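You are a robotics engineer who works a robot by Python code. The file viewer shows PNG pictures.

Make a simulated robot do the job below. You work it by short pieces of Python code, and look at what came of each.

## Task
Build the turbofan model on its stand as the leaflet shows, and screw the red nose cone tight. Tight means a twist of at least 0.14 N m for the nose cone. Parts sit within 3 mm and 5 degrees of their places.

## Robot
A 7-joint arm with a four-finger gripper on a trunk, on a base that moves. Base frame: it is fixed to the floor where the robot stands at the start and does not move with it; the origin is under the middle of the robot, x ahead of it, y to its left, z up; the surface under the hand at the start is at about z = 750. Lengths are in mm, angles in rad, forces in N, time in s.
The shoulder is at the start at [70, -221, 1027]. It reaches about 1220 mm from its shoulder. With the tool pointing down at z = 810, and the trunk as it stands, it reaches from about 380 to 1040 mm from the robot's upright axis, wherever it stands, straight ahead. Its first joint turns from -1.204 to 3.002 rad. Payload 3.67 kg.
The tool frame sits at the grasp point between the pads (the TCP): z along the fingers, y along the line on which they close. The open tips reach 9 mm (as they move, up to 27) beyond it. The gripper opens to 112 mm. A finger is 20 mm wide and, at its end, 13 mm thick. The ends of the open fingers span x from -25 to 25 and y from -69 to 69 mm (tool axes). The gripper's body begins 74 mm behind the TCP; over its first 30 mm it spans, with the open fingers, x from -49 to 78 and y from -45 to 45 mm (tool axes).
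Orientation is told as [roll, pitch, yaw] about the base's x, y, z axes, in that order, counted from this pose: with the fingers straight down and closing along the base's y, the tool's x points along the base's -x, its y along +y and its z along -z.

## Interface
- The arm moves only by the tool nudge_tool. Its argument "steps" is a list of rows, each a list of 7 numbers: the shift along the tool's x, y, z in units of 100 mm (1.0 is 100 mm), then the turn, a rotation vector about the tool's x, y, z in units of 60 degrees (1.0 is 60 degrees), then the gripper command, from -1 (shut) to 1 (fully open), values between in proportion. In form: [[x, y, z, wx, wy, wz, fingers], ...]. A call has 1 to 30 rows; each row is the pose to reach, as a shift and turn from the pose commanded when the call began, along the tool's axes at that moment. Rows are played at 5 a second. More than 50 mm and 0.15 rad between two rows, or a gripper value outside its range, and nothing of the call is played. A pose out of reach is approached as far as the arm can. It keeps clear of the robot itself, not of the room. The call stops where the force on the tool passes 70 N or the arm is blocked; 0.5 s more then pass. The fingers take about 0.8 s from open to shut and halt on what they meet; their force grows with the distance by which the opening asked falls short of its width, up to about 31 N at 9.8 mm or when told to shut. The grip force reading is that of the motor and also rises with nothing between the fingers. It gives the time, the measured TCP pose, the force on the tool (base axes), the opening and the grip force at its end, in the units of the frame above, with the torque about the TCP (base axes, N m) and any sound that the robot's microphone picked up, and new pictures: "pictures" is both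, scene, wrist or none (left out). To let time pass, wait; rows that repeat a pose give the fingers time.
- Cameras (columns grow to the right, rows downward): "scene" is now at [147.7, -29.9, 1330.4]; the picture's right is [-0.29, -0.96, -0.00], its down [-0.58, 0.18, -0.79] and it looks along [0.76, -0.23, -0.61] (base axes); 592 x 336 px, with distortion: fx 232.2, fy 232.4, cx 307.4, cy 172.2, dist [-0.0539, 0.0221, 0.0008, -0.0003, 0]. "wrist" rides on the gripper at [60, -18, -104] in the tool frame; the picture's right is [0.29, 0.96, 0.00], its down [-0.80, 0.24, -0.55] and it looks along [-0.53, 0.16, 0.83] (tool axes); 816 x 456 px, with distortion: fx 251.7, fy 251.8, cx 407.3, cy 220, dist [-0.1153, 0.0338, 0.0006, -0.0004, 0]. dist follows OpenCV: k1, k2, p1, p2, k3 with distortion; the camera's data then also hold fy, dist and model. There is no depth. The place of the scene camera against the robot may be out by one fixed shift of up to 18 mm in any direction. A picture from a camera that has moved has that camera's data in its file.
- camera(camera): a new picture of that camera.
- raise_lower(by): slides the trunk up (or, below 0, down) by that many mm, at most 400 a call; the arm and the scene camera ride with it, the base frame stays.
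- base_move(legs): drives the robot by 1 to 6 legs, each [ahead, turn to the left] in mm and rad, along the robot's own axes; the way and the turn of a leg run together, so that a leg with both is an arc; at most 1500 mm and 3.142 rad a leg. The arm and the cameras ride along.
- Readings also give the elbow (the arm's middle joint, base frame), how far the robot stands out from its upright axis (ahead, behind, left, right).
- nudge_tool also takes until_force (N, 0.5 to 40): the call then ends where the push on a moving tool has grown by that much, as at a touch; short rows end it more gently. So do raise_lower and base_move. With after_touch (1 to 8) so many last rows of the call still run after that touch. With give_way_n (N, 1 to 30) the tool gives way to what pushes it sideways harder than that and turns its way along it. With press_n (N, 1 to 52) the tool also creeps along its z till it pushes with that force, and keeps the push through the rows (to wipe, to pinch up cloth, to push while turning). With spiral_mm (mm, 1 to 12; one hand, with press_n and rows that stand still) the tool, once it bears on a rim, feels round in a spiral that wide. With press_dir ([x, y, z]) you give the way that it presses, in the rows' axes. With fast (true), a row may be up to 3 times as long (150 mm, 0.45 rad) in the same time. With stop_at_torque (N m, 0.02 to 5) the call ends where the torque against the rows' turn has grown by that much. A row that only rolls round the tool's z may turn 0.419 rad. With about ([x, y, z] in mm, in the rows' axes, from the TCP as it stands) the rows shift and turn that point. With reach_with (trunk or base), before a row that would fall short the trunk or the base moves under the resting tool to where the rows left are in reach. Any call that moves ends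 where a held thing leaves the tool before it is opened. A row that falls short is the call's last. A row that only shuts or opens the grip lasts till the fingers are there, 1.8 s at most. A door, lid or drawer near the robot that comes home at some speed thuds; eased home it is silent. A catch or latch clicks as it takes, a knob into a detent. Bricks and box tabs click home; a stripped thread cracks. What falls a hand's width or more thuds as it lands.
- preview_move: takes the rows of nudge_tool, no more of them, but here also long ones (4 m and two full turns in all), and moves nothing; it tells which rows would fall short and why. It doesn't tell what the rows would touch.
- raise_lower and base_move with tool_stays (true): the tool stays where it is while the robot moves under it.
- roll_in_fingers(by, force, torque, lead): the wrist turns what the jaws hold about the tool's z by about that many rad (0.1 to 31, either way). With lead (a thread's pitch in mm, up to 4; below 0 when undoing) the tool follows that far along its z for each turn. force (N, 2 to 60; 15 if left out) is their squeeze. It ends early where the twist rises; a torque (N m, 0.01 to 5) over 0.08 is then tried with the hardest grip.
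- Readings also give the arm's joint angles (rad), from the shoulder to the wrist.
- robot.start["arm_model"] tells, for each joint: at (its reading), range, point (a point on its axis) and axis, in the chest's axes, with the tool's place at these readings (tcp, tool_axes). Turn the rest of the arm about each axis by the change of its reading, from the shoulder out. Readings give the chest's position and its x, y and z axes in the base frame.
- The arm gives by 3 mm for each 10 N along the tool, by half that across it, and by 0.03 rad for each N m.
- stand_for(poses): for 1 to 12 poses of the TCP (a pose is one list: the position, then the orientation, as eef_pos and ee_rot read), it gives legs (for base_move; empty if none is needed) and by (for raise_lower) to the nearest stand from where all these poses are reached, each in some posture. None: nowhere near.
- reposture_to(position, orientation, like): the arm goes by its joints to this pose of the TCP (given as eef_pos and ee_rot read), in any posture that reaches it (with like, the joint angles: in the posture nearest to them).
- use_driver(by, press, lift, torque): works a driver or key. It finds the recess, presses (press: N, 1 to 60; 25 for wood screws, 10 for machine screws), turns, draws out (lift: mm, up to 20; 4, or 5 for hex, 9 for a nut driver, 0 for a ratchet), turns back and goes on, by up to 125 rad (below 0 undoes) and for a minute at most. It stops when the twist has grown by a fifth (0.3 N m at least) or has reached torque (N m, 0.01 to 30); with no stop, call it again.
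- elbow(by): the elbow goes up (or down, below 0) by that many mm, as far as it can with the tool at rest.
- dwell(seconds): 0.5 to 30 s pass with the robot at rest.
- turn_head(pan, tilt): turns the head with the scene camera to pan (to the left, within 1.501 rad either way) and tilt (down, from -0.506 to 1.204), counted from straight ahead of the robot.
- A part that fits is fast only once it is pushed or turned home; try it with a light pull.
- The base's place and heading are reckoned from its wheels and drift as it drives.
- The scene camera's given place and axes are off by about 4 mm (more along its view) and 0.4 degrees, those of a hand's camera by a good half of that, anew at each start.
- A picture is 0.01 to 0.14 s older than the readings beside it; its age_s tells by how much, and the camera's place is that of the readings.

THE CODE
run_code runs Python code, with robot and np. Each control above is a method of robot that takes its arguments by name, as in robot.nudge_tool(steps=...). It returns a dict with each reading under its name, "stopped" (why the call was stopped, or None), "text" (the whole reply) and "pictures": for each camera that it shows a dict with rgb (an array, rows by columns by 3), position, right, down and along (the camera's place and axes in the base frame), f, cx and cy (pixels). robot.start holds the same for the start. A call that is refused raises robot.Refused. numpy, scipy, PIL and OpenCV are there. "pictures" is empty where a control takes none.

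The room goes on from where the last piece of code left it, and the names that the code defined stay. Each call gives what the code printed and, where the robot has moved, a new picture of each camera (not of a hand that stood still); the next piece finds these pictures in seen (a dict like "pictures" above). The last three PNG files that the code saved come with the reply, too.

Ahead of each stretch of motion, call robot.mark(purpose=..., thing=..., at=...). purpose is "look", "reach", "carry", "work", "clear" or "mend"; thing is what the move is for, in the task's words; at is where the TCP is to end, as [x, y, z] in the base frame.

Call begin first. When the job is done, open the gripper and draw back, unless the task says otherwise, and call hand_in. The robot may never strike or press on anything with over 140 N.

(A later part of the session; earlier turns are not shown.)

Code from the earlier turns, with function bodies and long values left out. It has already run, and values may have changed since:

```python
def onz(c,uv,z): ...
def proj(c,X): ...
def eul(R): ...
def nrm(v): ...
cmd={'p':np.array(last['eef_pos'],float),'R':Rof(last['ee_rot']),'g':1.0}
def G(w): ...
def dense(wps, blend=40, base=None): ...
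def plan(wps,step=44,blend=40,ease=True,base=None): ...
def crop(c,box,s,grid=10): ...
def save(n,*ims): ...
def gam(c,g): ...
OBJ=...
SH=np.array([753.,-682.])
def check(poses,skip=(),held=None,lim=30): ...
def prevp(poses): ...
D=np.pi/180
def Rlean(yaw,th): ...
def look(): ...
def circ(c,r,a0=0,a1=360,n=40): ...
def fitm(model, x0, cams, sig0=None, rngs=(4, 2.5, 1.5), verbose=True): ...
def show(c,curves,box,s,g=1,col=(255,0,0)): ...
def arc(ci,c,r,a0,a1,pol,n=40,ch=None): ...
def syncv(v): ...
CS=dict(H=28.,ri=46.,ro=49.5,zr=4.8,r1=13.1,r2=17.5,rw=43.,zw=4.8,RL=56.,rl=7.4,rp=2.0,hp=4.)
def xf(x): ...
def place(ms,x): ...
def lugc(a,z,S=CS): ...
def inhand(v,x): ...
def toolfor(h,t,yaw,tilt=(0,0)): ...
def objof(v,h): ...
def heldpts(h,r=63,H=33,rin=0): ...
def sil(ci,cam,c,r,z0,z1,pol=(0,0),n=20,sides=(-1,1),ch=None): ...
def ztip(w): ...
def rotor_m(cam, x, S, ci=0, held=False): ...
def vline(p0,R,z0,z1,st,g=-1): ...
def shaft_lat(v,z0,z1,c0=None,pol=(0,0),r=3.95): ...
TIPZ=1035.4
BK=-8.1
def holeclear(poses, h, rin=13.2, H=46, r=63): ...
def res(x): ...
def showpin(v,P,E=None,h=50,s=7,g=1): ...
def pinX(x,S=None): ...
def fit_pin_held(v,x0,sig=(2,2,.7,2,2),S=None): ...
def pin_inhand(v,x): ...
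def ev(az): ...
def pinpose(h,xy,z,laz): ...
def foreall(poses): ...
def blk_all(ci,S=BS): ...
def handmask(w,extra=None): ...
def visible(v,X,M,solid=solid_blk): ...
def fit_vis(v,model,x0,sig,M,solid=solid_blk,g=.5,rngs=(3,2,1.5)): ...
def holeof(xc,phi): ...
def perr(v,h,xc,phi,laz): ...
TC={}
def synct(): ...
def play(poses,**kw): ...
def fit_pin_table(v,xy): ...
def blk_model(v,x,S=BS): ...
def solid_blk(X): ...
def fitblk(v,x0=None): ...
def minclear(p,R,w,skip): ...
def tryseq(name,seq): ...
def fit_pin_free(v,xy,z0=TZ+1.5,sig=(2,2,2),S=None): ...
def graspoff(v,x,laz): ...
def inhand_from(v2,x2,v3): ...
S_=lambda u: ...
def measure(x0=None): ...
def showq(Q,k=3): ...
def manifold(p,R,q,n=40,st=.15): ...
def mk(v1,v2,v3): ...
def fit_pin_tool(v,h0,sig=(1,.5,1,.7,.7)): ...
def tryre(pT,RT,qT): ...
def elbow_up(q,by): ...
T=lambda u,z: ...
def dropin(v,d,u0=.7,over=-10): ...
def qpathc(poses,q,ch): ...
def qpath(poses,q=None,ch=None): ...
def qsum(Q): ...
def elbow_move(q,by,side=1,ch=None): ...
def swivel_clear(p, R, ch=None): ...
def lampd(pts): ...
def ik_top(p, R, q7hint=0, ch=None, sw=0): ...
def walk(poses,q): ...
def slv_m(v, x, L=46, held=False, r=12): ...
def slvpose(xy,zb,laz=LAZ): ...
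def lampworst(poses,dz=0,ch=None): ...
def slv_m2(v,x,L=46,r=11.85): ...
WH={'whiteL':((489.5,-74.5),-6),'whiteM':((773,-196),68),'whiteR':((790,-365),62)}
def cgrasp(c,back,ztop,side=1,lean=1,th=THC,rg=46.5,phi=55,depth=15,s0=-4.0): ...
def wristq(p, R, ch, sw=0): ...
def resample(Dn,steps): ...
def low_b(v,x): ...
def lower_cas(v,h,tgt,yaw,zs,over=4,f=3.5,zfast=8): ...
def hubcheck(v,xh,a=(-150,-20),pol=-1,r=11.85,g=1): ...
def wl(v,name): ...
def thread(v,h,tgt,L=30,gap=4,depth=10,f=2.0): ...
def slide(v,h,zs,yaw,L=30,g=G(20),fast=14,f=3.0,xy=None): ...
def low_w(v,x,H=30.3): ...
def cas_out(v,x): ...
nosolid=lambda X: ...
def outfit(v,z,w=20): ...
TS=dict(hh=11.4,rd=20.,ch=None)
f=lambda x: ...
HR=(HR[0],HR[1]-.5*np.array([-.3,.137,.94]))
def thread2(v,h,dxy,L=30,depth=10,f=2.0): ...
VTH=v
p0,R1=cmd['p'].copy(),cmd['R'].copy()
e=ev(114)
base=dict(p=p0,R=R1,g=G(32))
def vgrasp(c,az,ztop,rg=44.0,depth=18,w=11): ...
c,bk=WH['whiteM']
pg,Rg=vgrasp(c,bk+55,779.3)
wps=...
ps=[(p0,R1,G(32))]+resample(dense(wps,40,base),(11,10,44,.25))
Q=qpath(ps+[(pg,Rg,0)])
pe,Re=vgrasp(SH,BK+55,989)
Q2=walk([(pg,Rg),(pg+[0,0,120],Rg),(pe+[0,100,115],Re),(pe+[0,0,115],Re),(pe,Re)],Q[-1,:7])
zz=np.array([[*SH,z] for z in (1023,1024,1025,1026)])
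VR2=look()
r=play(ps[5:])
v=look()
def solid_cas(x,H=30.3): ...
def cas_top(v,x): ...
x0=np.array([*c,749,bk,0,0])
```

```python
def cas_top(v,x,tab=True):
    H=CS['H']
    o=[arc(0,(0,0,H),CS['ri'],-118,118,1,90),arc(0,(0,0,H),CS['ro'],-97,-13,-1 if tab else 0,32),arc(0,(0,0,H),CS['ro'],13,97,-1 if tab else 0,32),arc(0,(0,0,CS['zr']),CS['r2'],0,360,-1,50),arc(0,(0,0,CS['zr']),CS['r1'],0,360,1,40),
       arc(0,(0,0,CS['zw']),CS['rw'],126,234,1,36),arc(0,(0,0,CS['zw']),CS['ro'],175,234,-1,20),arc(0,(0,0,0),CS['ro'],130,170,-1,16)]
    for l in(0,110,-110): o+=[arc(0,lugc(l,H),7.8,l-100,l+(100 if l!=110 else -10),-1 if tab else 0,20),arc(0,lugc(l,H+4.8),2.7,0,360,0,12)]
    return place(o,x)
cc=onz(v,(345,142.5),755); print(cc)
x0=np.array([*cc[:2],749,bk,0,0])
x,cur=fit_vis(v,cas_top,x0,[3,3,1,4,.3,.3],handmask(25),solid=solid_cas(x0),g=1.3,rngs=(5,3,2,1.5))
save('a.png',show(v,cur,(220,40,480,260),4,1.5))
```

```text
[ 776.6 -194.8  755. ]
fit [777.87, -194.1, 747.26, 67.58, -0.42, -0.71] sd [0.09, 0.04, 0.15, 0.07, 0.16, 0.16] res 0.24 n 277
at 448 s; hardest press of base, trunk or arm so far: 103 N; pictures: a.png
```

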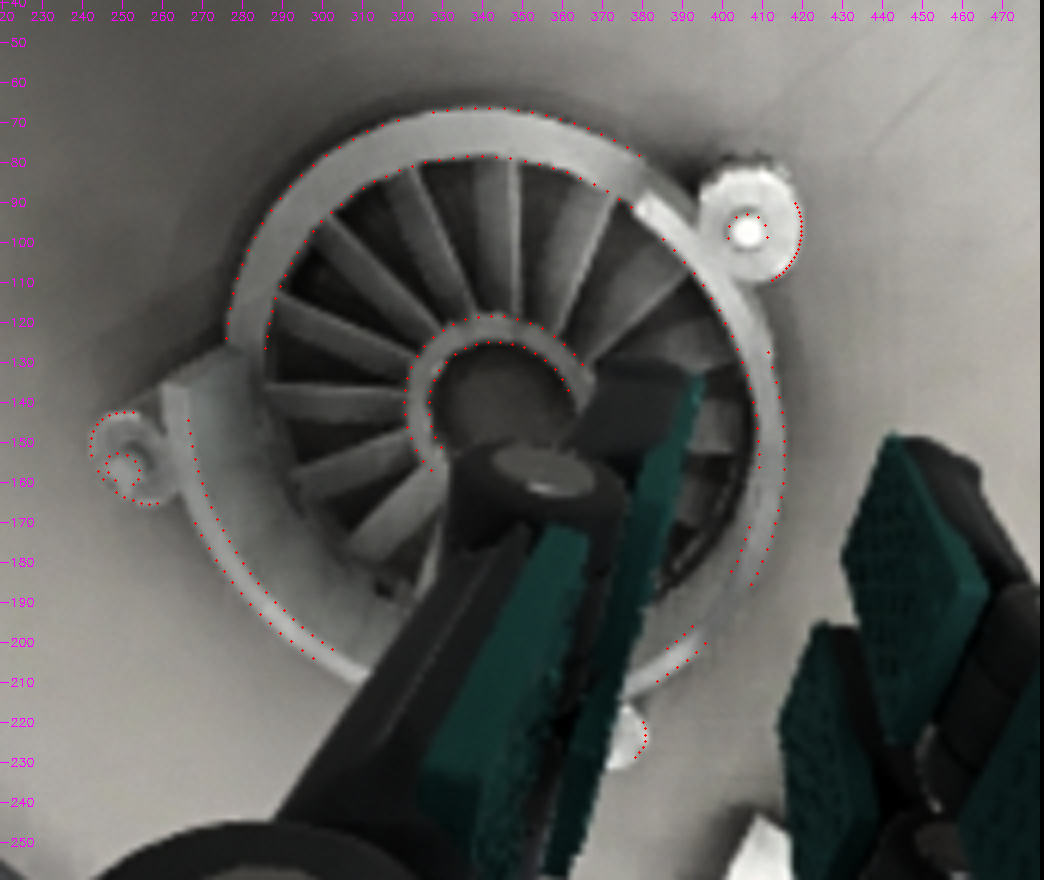

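```python
xc=np.array([777.6,-194.2,748.3,67.6,0,0])
pg,Rg=vgrasp(xc[:2],xc[3]+55,xc[2]+30.3,depth=17)
syncv(v); print(pg-v['tp'])
robot.mark(purpose='reach',thing='white casing',at=pg.tolist())
r=play(plan([(pg+[0,0,26],Rg,G(25),5),(pg,Rg,G(24))],step=12)); v=look(); VM1=v
x,cur=fit_vis(v,cas_top,xc,[3,3,1,3,.3,.3],handmask(25),solid=solid_cas(xc),g=1.3,rngs=(4,3,2,1.5))
h=inhand(v,x); print(h[1], x[3]+55-90-eul(v['tR'])[2]/D)
save('a.png',show(v,cur,(200,30,480,280),4,1.2))
```

```text
[  4.1   2.2 -39.5]
t 449.3 pos [754.5, -159.5, 788.2] F [-0.5, 0.4, -0.3] mF None T [-0.02, -0.01, 0.0] w 25.2 gf 0.1 q7 0.344 elbz 1260.6 
    {'hardest press of base, trunk or arm so far': '103 N', 'stops so far': 3}
fit [777.43, -194.08, 748.82, 67.57, -0.35, -0.49] sd [0.07, 0.03, 0.11, 0.07, 0.12, 0.12] res 0.24 n 249
[ -1.1 -42.1  39.3] 0.07616656320644921
at 449 s; hardest press of base, trunk or arm so far: 103 N; pictures: scene, wrist, a.png
```

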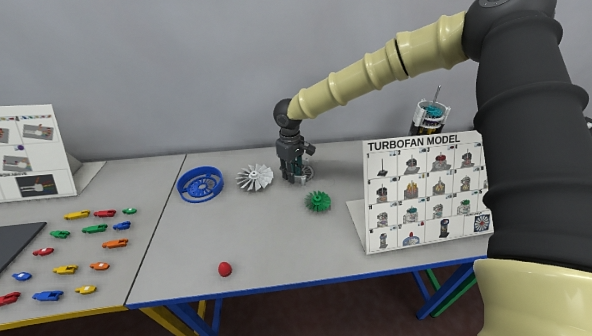

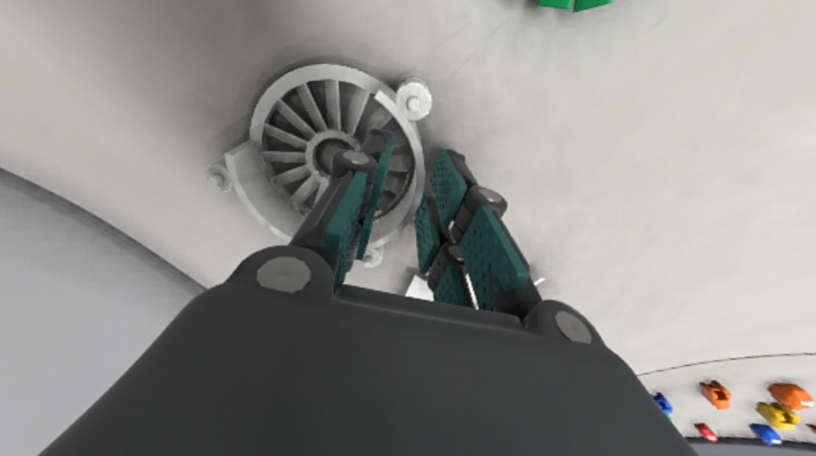

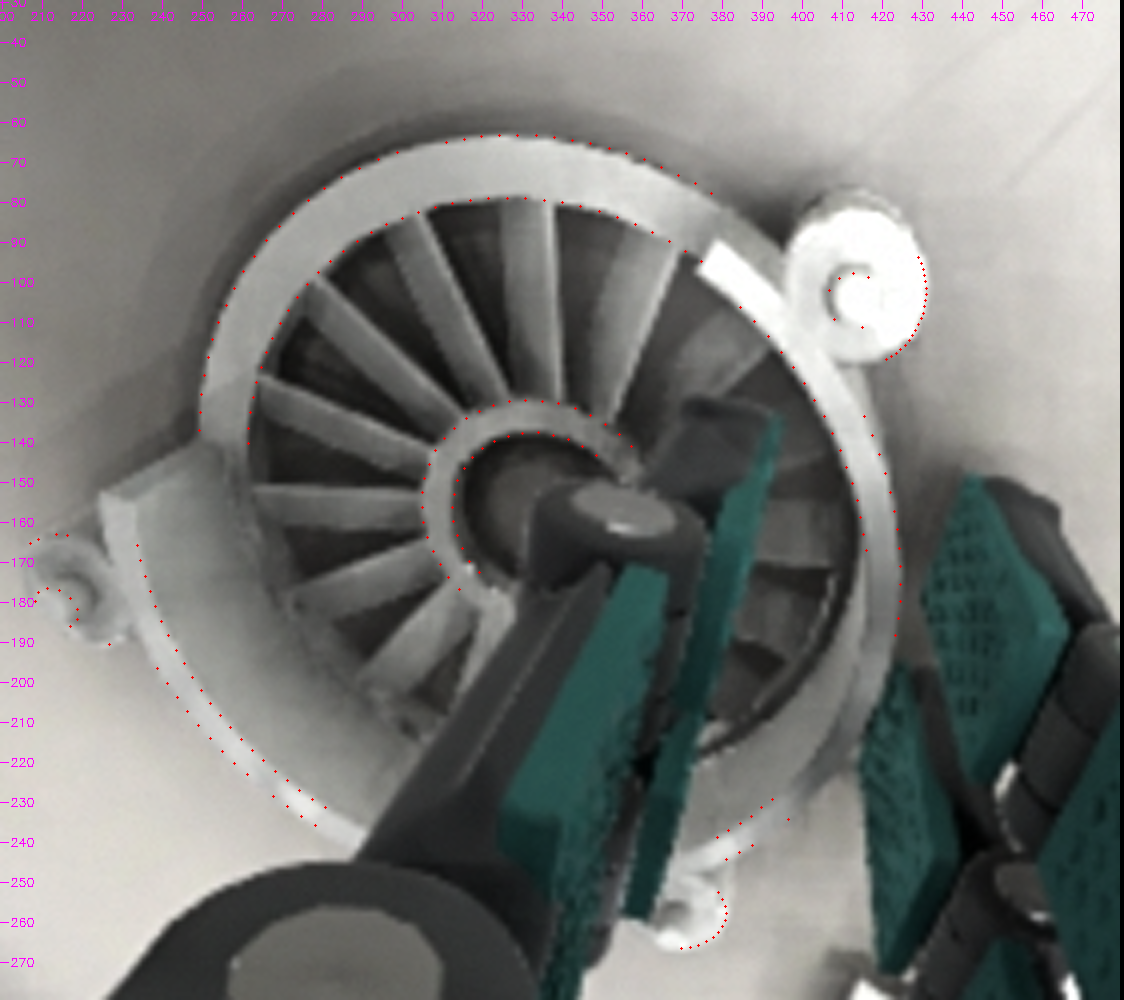

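```python
xc=x.copy()
robot.mark(purpose='reach',thing='white casing',at=pg.tolist())
p1=cmd['p']+cmd['R']@[-.6,1.2,0]
r=play([(p1,cmd['R'].copy(),G(20)),(p1,cmd['R'].copy(),-1)]); v=look(); VM2=v
x,cur=fit_vis(v,cas_top,xc,[3,3,1,3,2,2],handmask(r['grip_width']),solid=solid_cas(xc),g=1.3,rngs=(5,3,2,1.5))
H3=inhand(v,x); print(H3[1])
save('a.png',show(v,cur,(200,30,480,280),4,1.2))
```

```text
t 450.2 pos [753.0, -157.1, 787.0] F [-0.1, 0.7, 0.2] mF None T [0.0, -0.01, 0.02] w 11.5 gf 30.4 q7 0.346 elbz 1264.7 
    {'hardest press of base, trunk or arm so far': '103 N', 'stops so far': 3}
fit [776.22, -195.14, 747.97, 65.67, -1.07, -1.23] sd [0.09, 0.04, 0.15, 0.07, 0.13, 0.16] res 0.24 n 232
[  0.4 -44.4  39.2]
at 450 s; hardest press of base, trunk or arm so far: 103 N; pictures: scene, wrist, a.png
```

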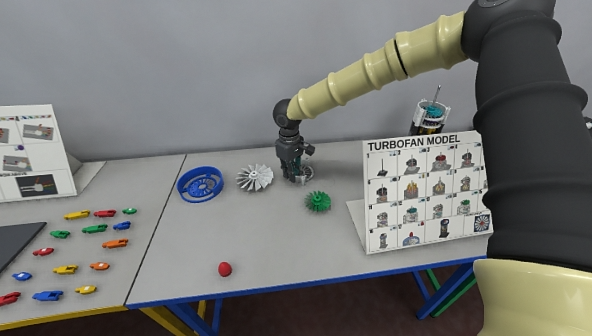

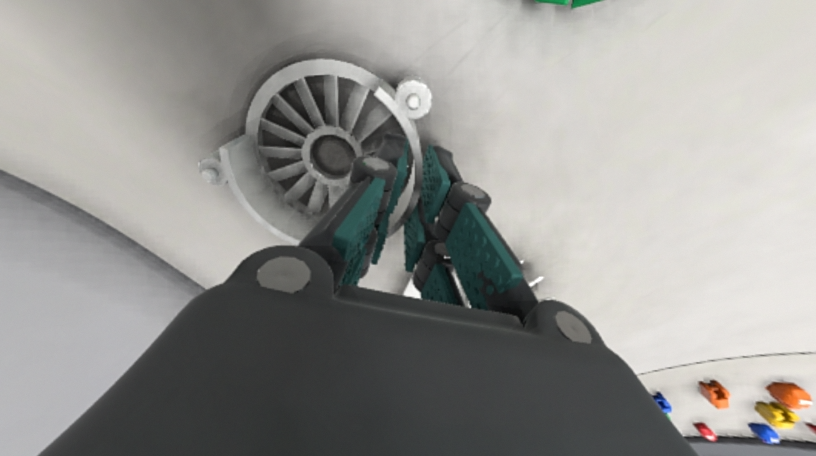

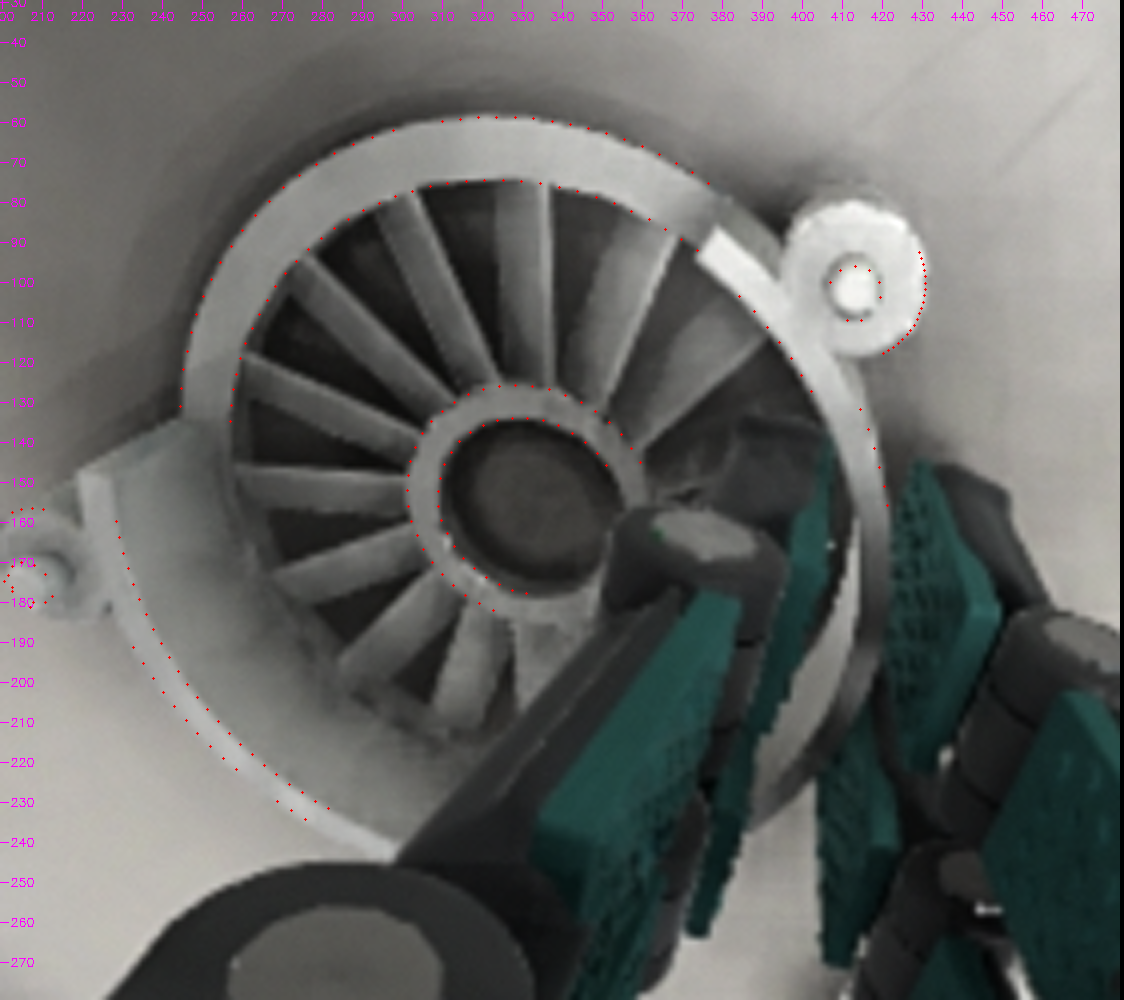

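```python
OBJ.pop('whiteM',None)
xx=x.copy(); xx[4:]=[-.75,-.75]; H3=inhand(v,xx)
synct(); p0,R1=cmd['p'].copy(),cmd['R'].copy()
pe,Re=toolfor(H3,[*SH,976],BK+.5); pt=pe+[0,0,1072-976]
HPT=heldpts(H3)
wp=[(p0+[0,0,70],R1,-1,45),(np.array([775,-440,pt[2]-8]),Rlean(-25*D,0),-1,130),(pt,Re,-1,16),(pe,Re,-1)]
Dn=dense(wp); i=int(np.argmin([np.linalg.norm(q[0]-(pt-[0,0,20])) for q in Dn]))
ps=resample(Dn[:i+1],(18,13,44,.4))+resample(Dn[i:],(16,8,24,.4))
check([(p0,R1,-1)]+ps,skip=('table',),held=HPT,lim=50); holeclear(ps,H3,H=35); Q=qpath(ps); qsum(Q); print(min(lampworst(ps))); prevp(ps)
print([((p+R@H3[1])-[*SH,TIPZ]).round().tolist() for p,R,g in ps[-12:]])
```

```text
clear: {'wall': (46, 17.0), 'shaft': (19, 22.0), 'stack': (12, 22.0), 'fan': (28, 0.0)} wrist-shoulder 687 885 rows 23
floor-shaft clearance 9.2 [ 0.  -1.6]
end q [2.47, 0.89, 0.42, 1.22, -0.94, -1.42, 0.69] err 0.3 fore 91.0 lamp 245.0 @ 10 elbz max 1346.0 dq 0.08
141
every row is in reach
[[-2.0, 193.0, 15.0], [-2.0, 154.0, 27.0], [-2.0, 112.0, 32.0], [-1.0, 71.0, 34.0], [-1.0, 31.0, 35.0], [-0.0, 4.0, 32.0], [-0.0, 0.0, 17.0], [-0.0, 0.0, 1.0], [-0.0, 0.0, -19.0], [-0.0, 0.0, -38.0], [-0.0, 0.0, -51.0], [-0.0, 0.0, -59.0]]
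at 450 s; hardest press of base, trunk or arm so far: 103 N; pictures: scene, wrist
```

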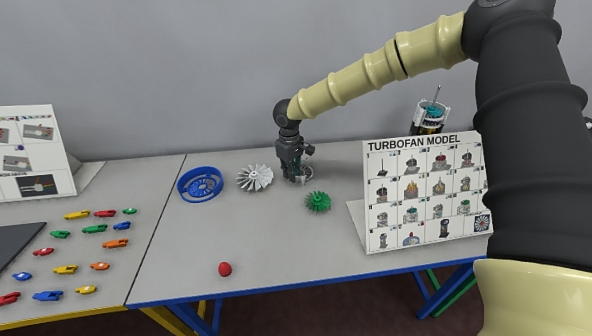

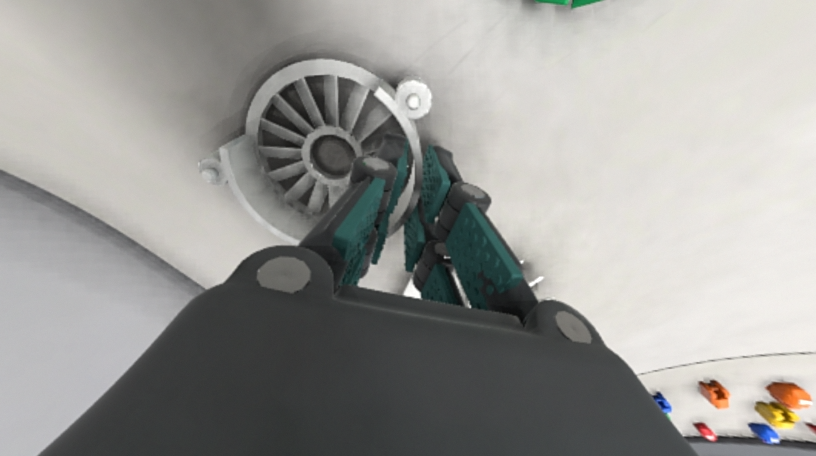

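```python
robot.mark(purpose='carry',thing='white casing',at=toolfor(H3,[*SH,959],BK)[0].tolist())
r=play(ps[:-5]); v=look(); print(r['joint angles'],r['chest position']); VM3=v
xo=objof(v,H3); print(xo)
xh,cur=fit_vis(v,lambda v,x:cas_top(v,x,False),xo,[2,2,1,2,2,2],handmask(11.5),solid=solid_cas(xo),g=1.3,rngs=(3,2,1.5))
save('a.png',show(v,[m[1] for m in sil(0,v,SH,3.9,TIPZ-70,TIPZ)]+[circ((*SH,TIPZ),3.8),circ((*SH,959.3),49.9,0,360,90),circ((*SH,959),12)]+[circ(np.array(lugc(l,0))@xf([0,0,0,BK+.5,0,0])[0].T+[*SH,964],2.7,0,360,12) for l in(0,110,-110)],(200,30,480,280),4,1.2))
```

```text
t 454.6 pos [787.6, -652.9, 1089.3] F [0.0, -0.3, -0.6] mF None T [0.0, 0.04, 0.0] w 11.5 gf 31.0 q7 0.654 elbz 1307.4 
    {'hardest press of base, trunk or arm so far': '103 N', 'stops so far': 3}
[2.513, 0.841, 0.426, 1.145, -0.901, -1.525, 0.654] [-0.6, -1.8, 1036.8]
[ 757.9 -685.7 1049.1   -7.6   -0.    -0.1]
fit [757.86, -685.24, 1049.81, -7.41, 0.1, -0.11] sd [0.03, 0.08, 0.13, 0.07, 0.14, 0.11] res 0.24 n 243
at 455 s; hardest press of base, trunk or arm so far: 103 N; pictures: scene, wrist, a.png
```

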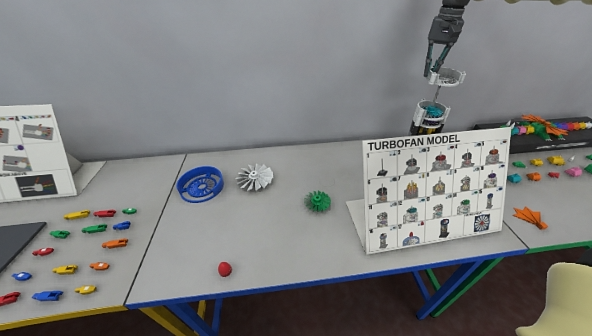

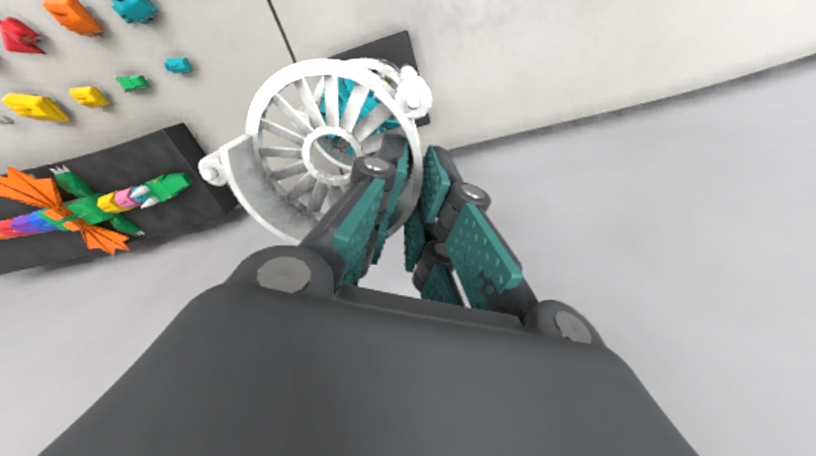

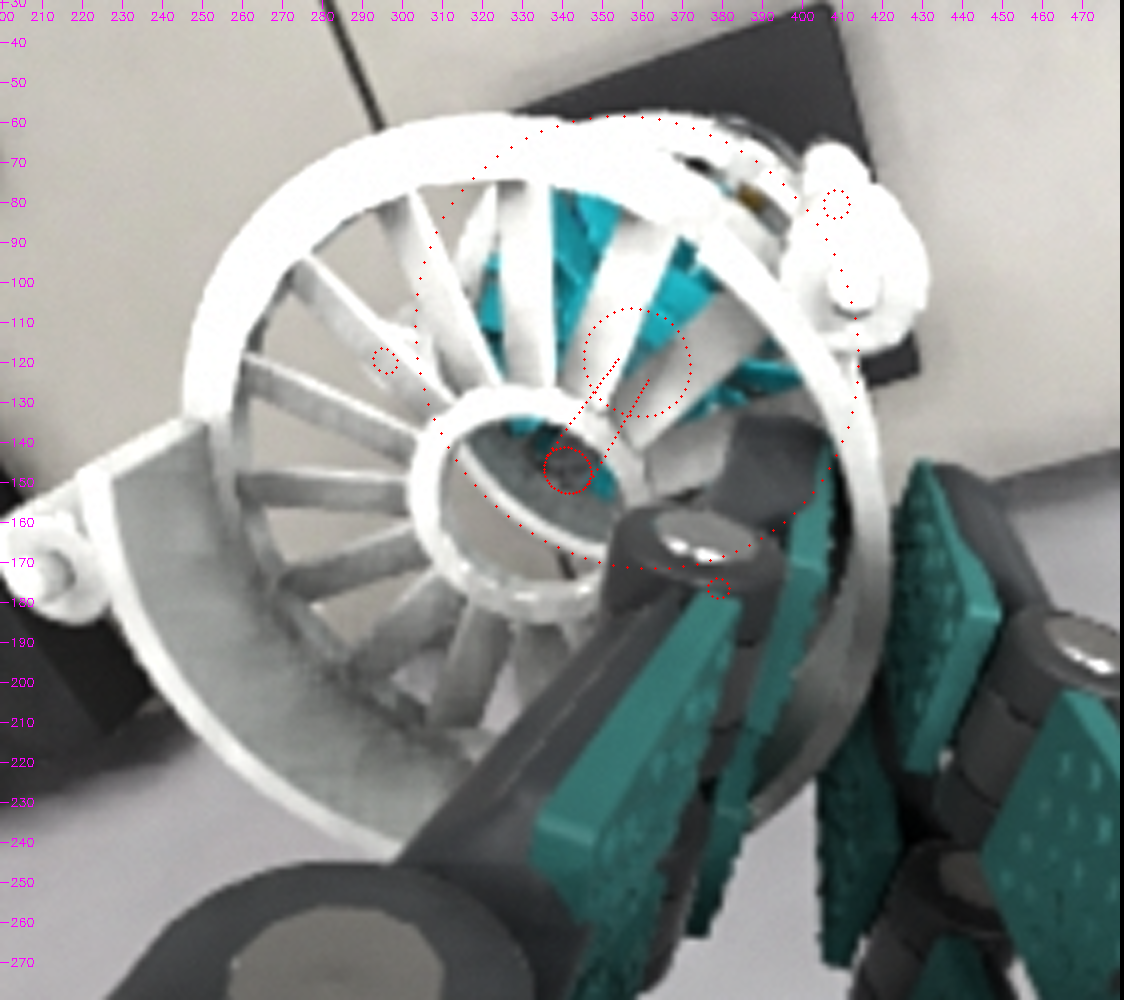

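```python
synct(); pe2=pe+[0,0,-5]
r=play(resample(dense([(pe2,Re,-1)]),(14,6,22,.4))); v=look(); VM4=v
xo=objof(v,H3); print(xo)
xh,cur=fit_vis(v,lambda v,x:cas_top(v,x,False),xo,[2,2,1,2,2,2],handmask(11.5),solid=solid_cas(xo),g=1.3,rngs=(3,2,1.5))
save('a.png',show(v,[m[1] for m in sil(0,v,SH,3.9,TIPZ-70,TIPZ)]+[circ((*SH,TIPZ),3.8),circ((*SH,959.3),49.9,0,360,90),circ((*SH,959),12)]+[circ(np.array(lugc(l,0))@xf([0,0,0,BK+.5,0,0])[0].T+[*SH,959.3],7.8,0,360,24) for l in(0,110,-110)],(200,30,480,280),5,1.5))
```

```text
t 456.7 pos [786.3, -652.5, 1010.4] F [0.3, -0.6, -0.6] mF None T [0.02, -0.06, -0.02] w 11.5 gf 31.2 q7 0.693 elbz 1279.9 
    {'hardest press of base, trunk or arm so far': '103 N', 'stops so far': 3}
[ 756.8 -685.8  970.8   -7.7    0.1   -0.1]
fit [756.72, -685.39, 971.52, -7.65, 0.2, -0.48] sd [0.03, 0.09, 0.14, 0.07, 0.15, 0.11] res 0.24 n 239
at 457 s; hardest press of base, trunk or arm so far: 103 N; pictures: scene, wrist, a.png
```

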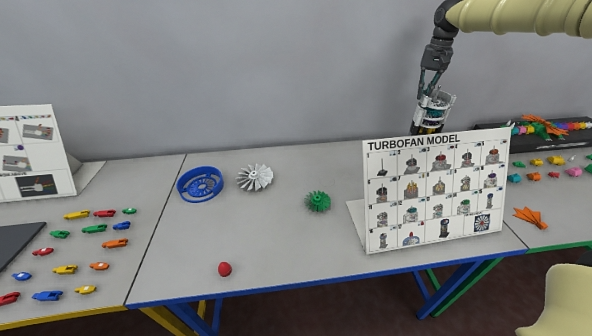

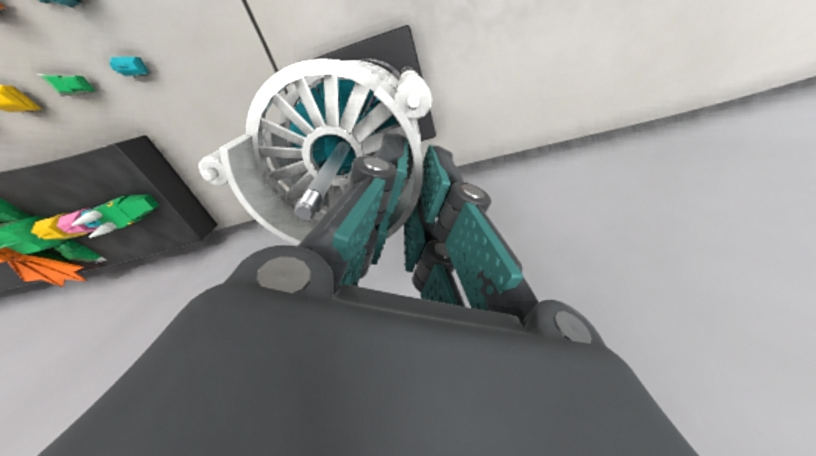

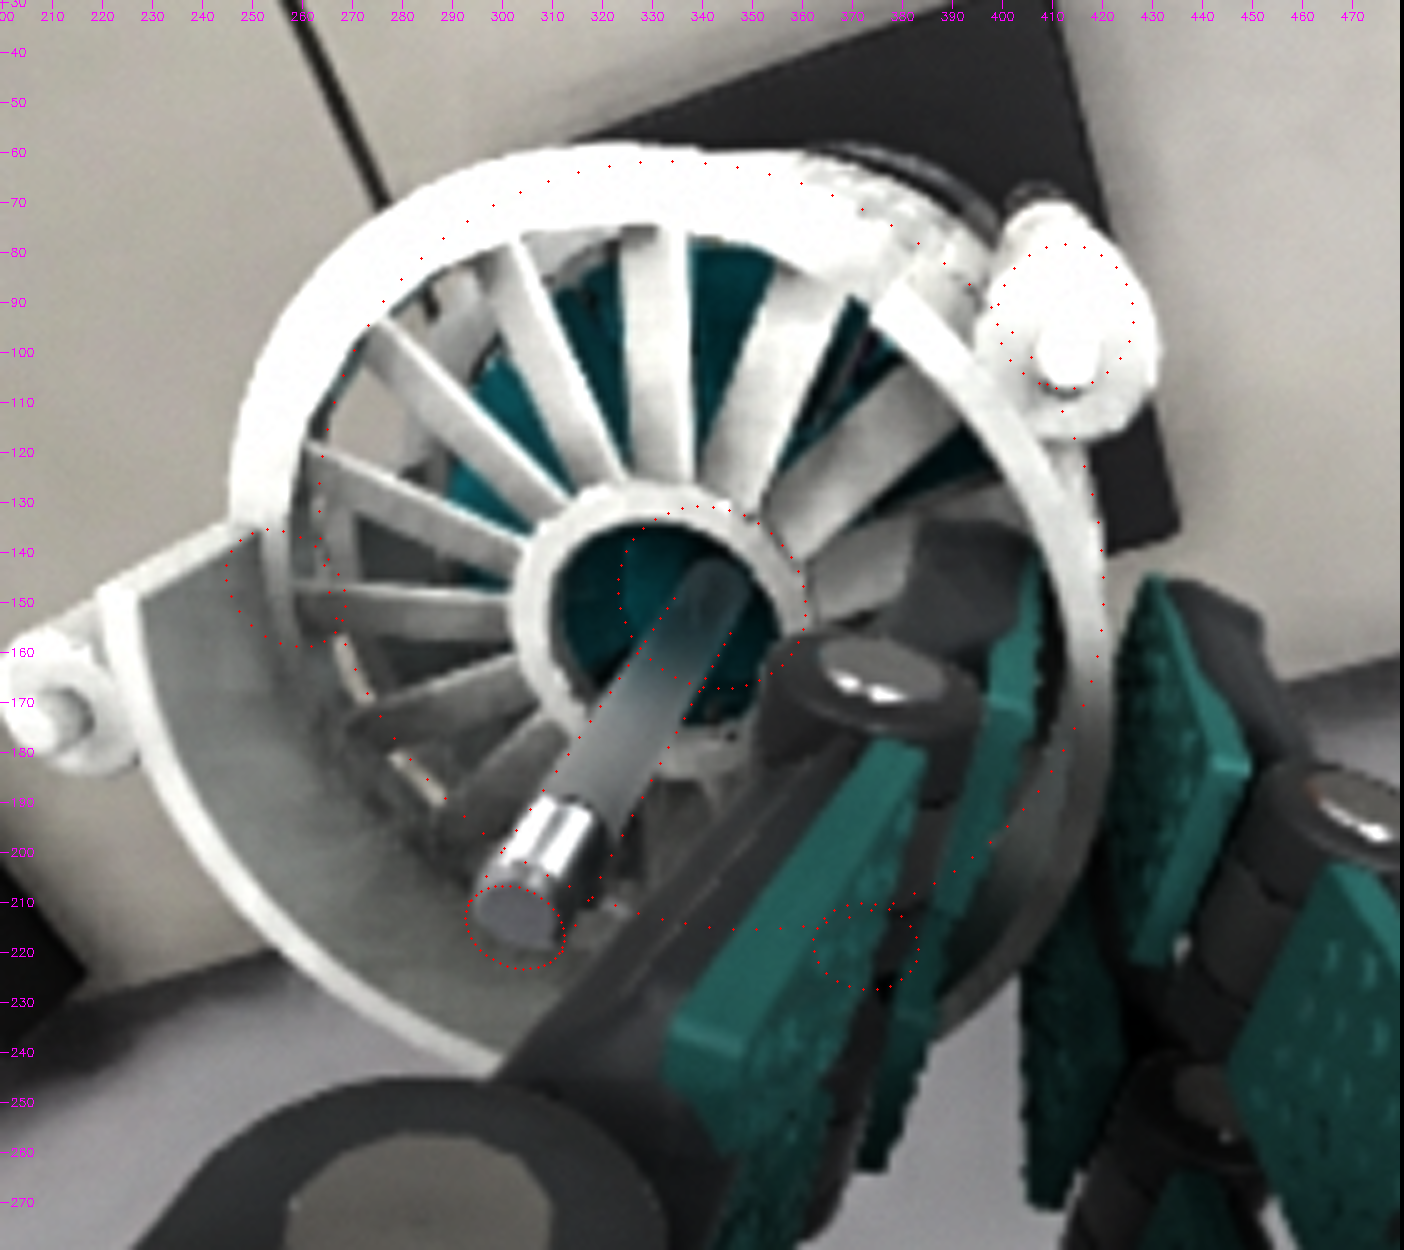

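```python
print(onz(v,(302.6,212.6),TIPZ),onz(v,(341.3,147.3),959))
c_,dv=shaft_lat(v,985,1018,r=3.95,pol=(0,0))
xl=fitm(lambda x:place([arc(0,(0,0,30.3),49.9,-98,-92,1,5),arc(0,(0,0,30.3),49.9,-80,-70,1,6),arc(0,(0,0,30.3),45.8,-118,-108,1,6),arc(0,(0,0,30.3),45.8,-100,-92,1,6)],[*x,929,BK,0,0])+sil(0,v,x,3.95,985,1018)+[arc(0,(*x,959),4.2,80,200,0,12)],SH,[v],[2,2],rngs=(3,2,1.5))
save('a.png',show(v,[circ((*xl,959.3),49.9,0,360,180),circ((*xl,959.3),45.8,0,360,180),circ((*xl,959),4.2,0,360,20),circ((*xl,TIPZ),3.6,0,360,20)],(240,110,370,230),9,.8))
```

```text
[ 758.1 -684.1 1035.4] [ 757.6 -684.3  959. ]
shaft lateral -0.3 r 4.03 -> [ 758.8 -684.9] view dir [0.49, -0.87]
fit [758.21, -683.81] sd [0.06, 0.08] med res 0.18 n [5, 5, 5, 5, 20, 19, 6]
at 457 s; hardest press of base, trunk or arm so far: 103 N; pictures: a.png
```

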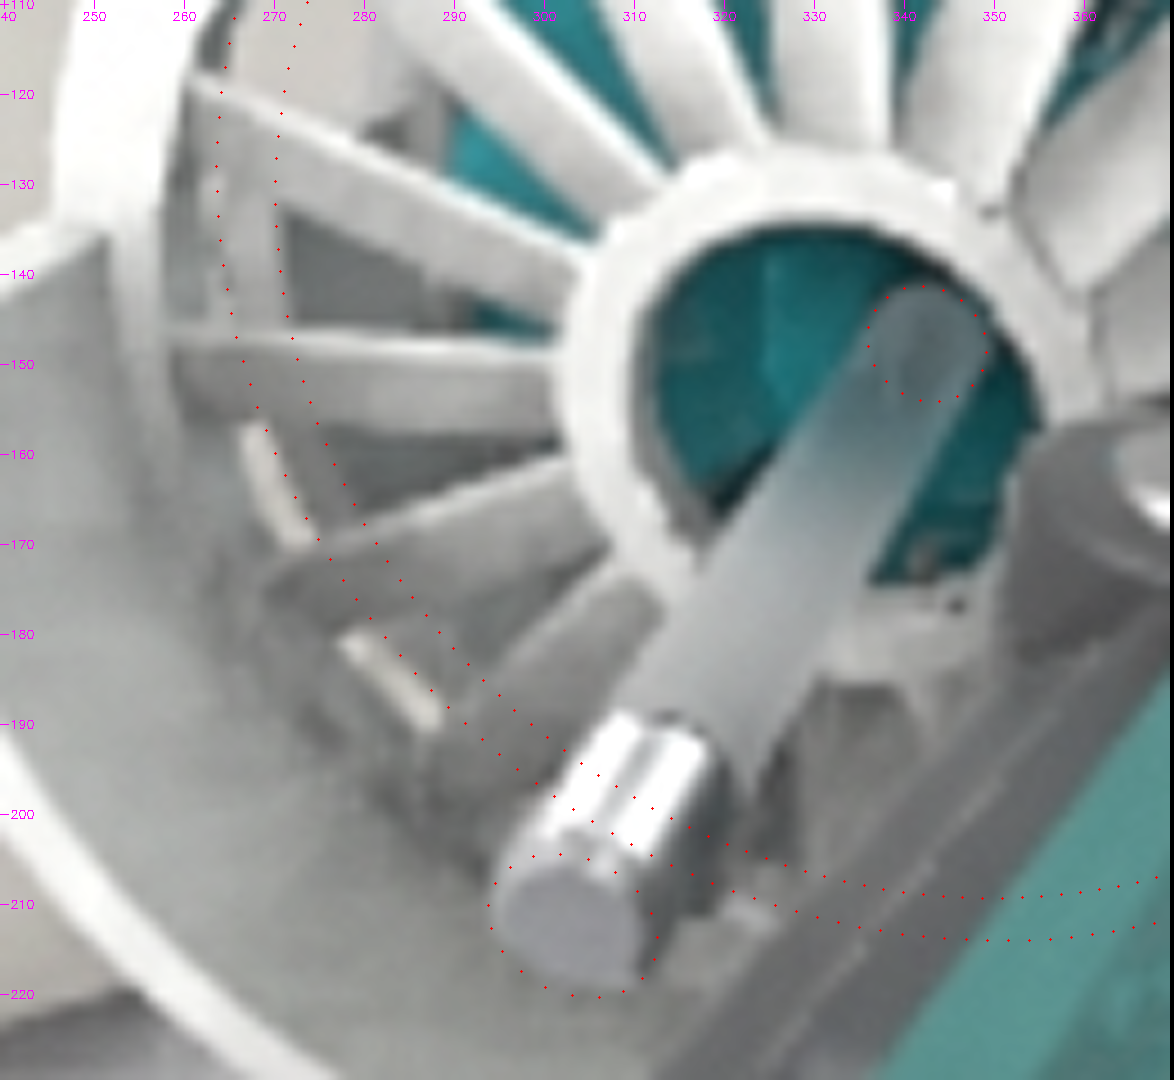

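```python
H3=inhand(v,(xh+xo)/2)
robot.mark(purpose='carry',thing='white casing',at=toolfor(H3,[*SH,959],BK)[0].tolist())
syncv(v); p1,R1=toolfor(H3,[758.1,-683.9,968.5],-7.4)
r=play([(p1,R1,-1)]+vline(p1,R1,968.5,955,1.7),until_force=3.5); v=look(); xo=objof(v,H3); print(xo)
xh,cur=fit_vis(v,lambda v,x:cas_top(v,x,False),xo,[2,2,1,2,2,2],handmask(11.5),solid=solid_cas(xo),g=1.3,rngs=(3,2,1.5))
xl=fitm(lambda x:sil(0,v,x,3.95,985,1018)+[arc(0,(*x,959),4.2,80,200,0,12)],xh[:2],[v],[2,2],rngs=(3,2,1.5))
save('a.png',crop(gam(v,1.3),(190,40,450,260),5))
```

```text
t 459.1 pos [791.0, -651.5, 997.0] F [-2.3, -0.1, 0.4] mF None T [-0.07, 0.04, -0.08] w 11.5 gf 30.6 q7 0.689 elbz 1276.9 STOP stopped in row 9: the force on the tool changed by as much as was asked; the commanded pose now lies on the ro
    {'hardest press of base, trunk or arm so far': '103 N', 'stops so far': 3}
[ 760.7 -684.2  957.9   -7.5   -0.     0.2]
fit [760.62, -683.9, 958.51, -7.42, 0.01, -0.1] sd [0.03, 0.08, 0.14, 0.07, 0.15, 0.11] res 0.24 n 236
fit [758.45, -682.92] sd [0.06, 0.1] med res 0.16 n [16, 18, 10]
at 459 s; hardest press of base, trunk or arm so far: 103 N; pictures: scene, wrist, a.png
```

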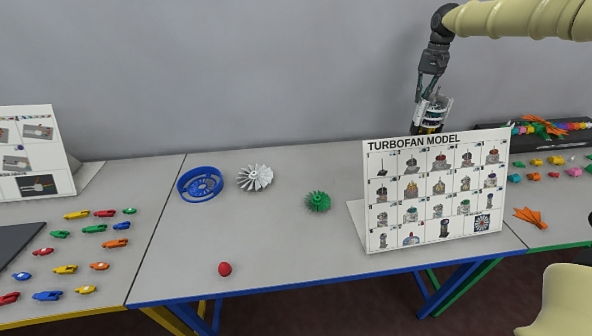

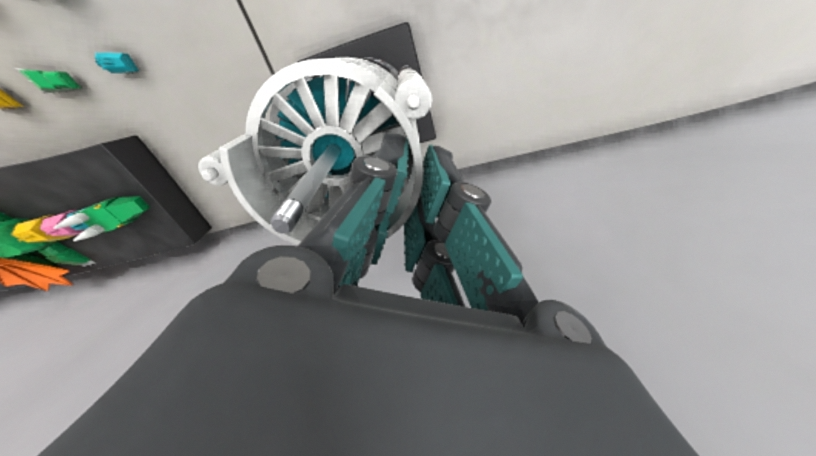

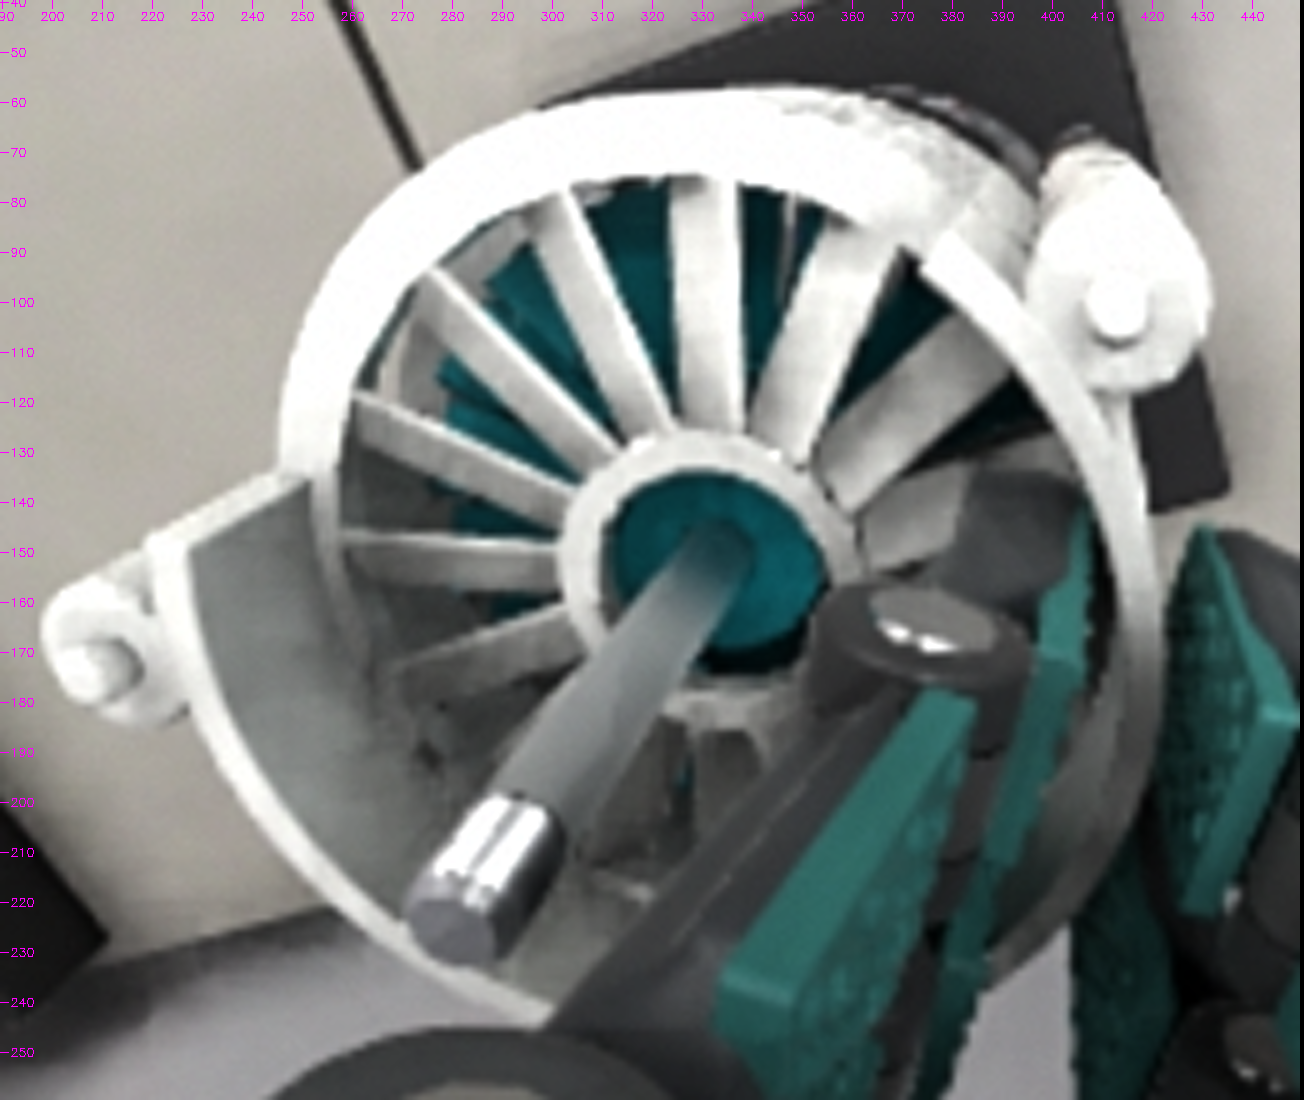

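```python
print(onz(v,(280.6,225.2),TIPZ),xl,xh[:3])
syncv(v); dxy=(xl+onz(v,(280.6,225.2),TIPZ)[:2])/2-xh[:2]; print(dxy)
robot.mark(purpose='work',thing='white casing',at=(cmd['p']+np.r_[dxy,0]).tolist())
p1=cmd['p']+np.r_[dxy,-.6]
r=play([(cmd['p']*.5+p1*.5,cmd['R'].copy(),-1),(p1,cmd['R'].copy(),-1)]); v=look(); xo=objof(v,H3); print(xo)
xh,cur=fit_vis(v,lambda v,x:cas_top(v,x,False),xo,[2,2,1,2,2,2],handmask(11.5),solid=solid_cas(xo),g=1.3,rngs=(3,2,1.5))
xl=fitm(lambda x:sil(0,v,x,3.95,985,1018)+[arc(0,(*x,959),4.2,80,200,0,12)],xh[:2],[v],[2,2],rngs=(3,2,1.5))
save('a.png',show(v,[circ((*xl,959),11.9,0,360,40),circ((*xl,TIPZ),3.6,0,360,20)],(240,100,380,250),7,1.))
```

```text
[ 758.5 -683.1 1035.4] [ 758.5 -682.9] [ 760.6 -683.9  958.5]
[-2.1  0.9]
t 459.9 pos [787.6, -651.2, 997.0] F [0.9, 0.3, 1.3] mF None T [-0.13, -0.04, 0.04] w 11.5 gf 30.9 q7 0.693 elbz 1276.0 
    {'hardest press of base, trunk or arm so far': '103 N', 'stops so far': 3}
[ 758.2 -684.   957.8   -7.2   -0.2   -0. ]
fit [758.23, -683.72, 958.39, -6.93, -0.34, -0.15] sd [0.03, 0.08, 0.13, 0.06, 0.15, 0.1] res 0.24 n 239
fit [758.56, -683.73] sd [0.05, 0.09] med res 0.24 n [19, 19, 12]
at 460 s; hardest press of base, trunk or arm so far: 103 N; pictures: scene, wrist, a.png
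```

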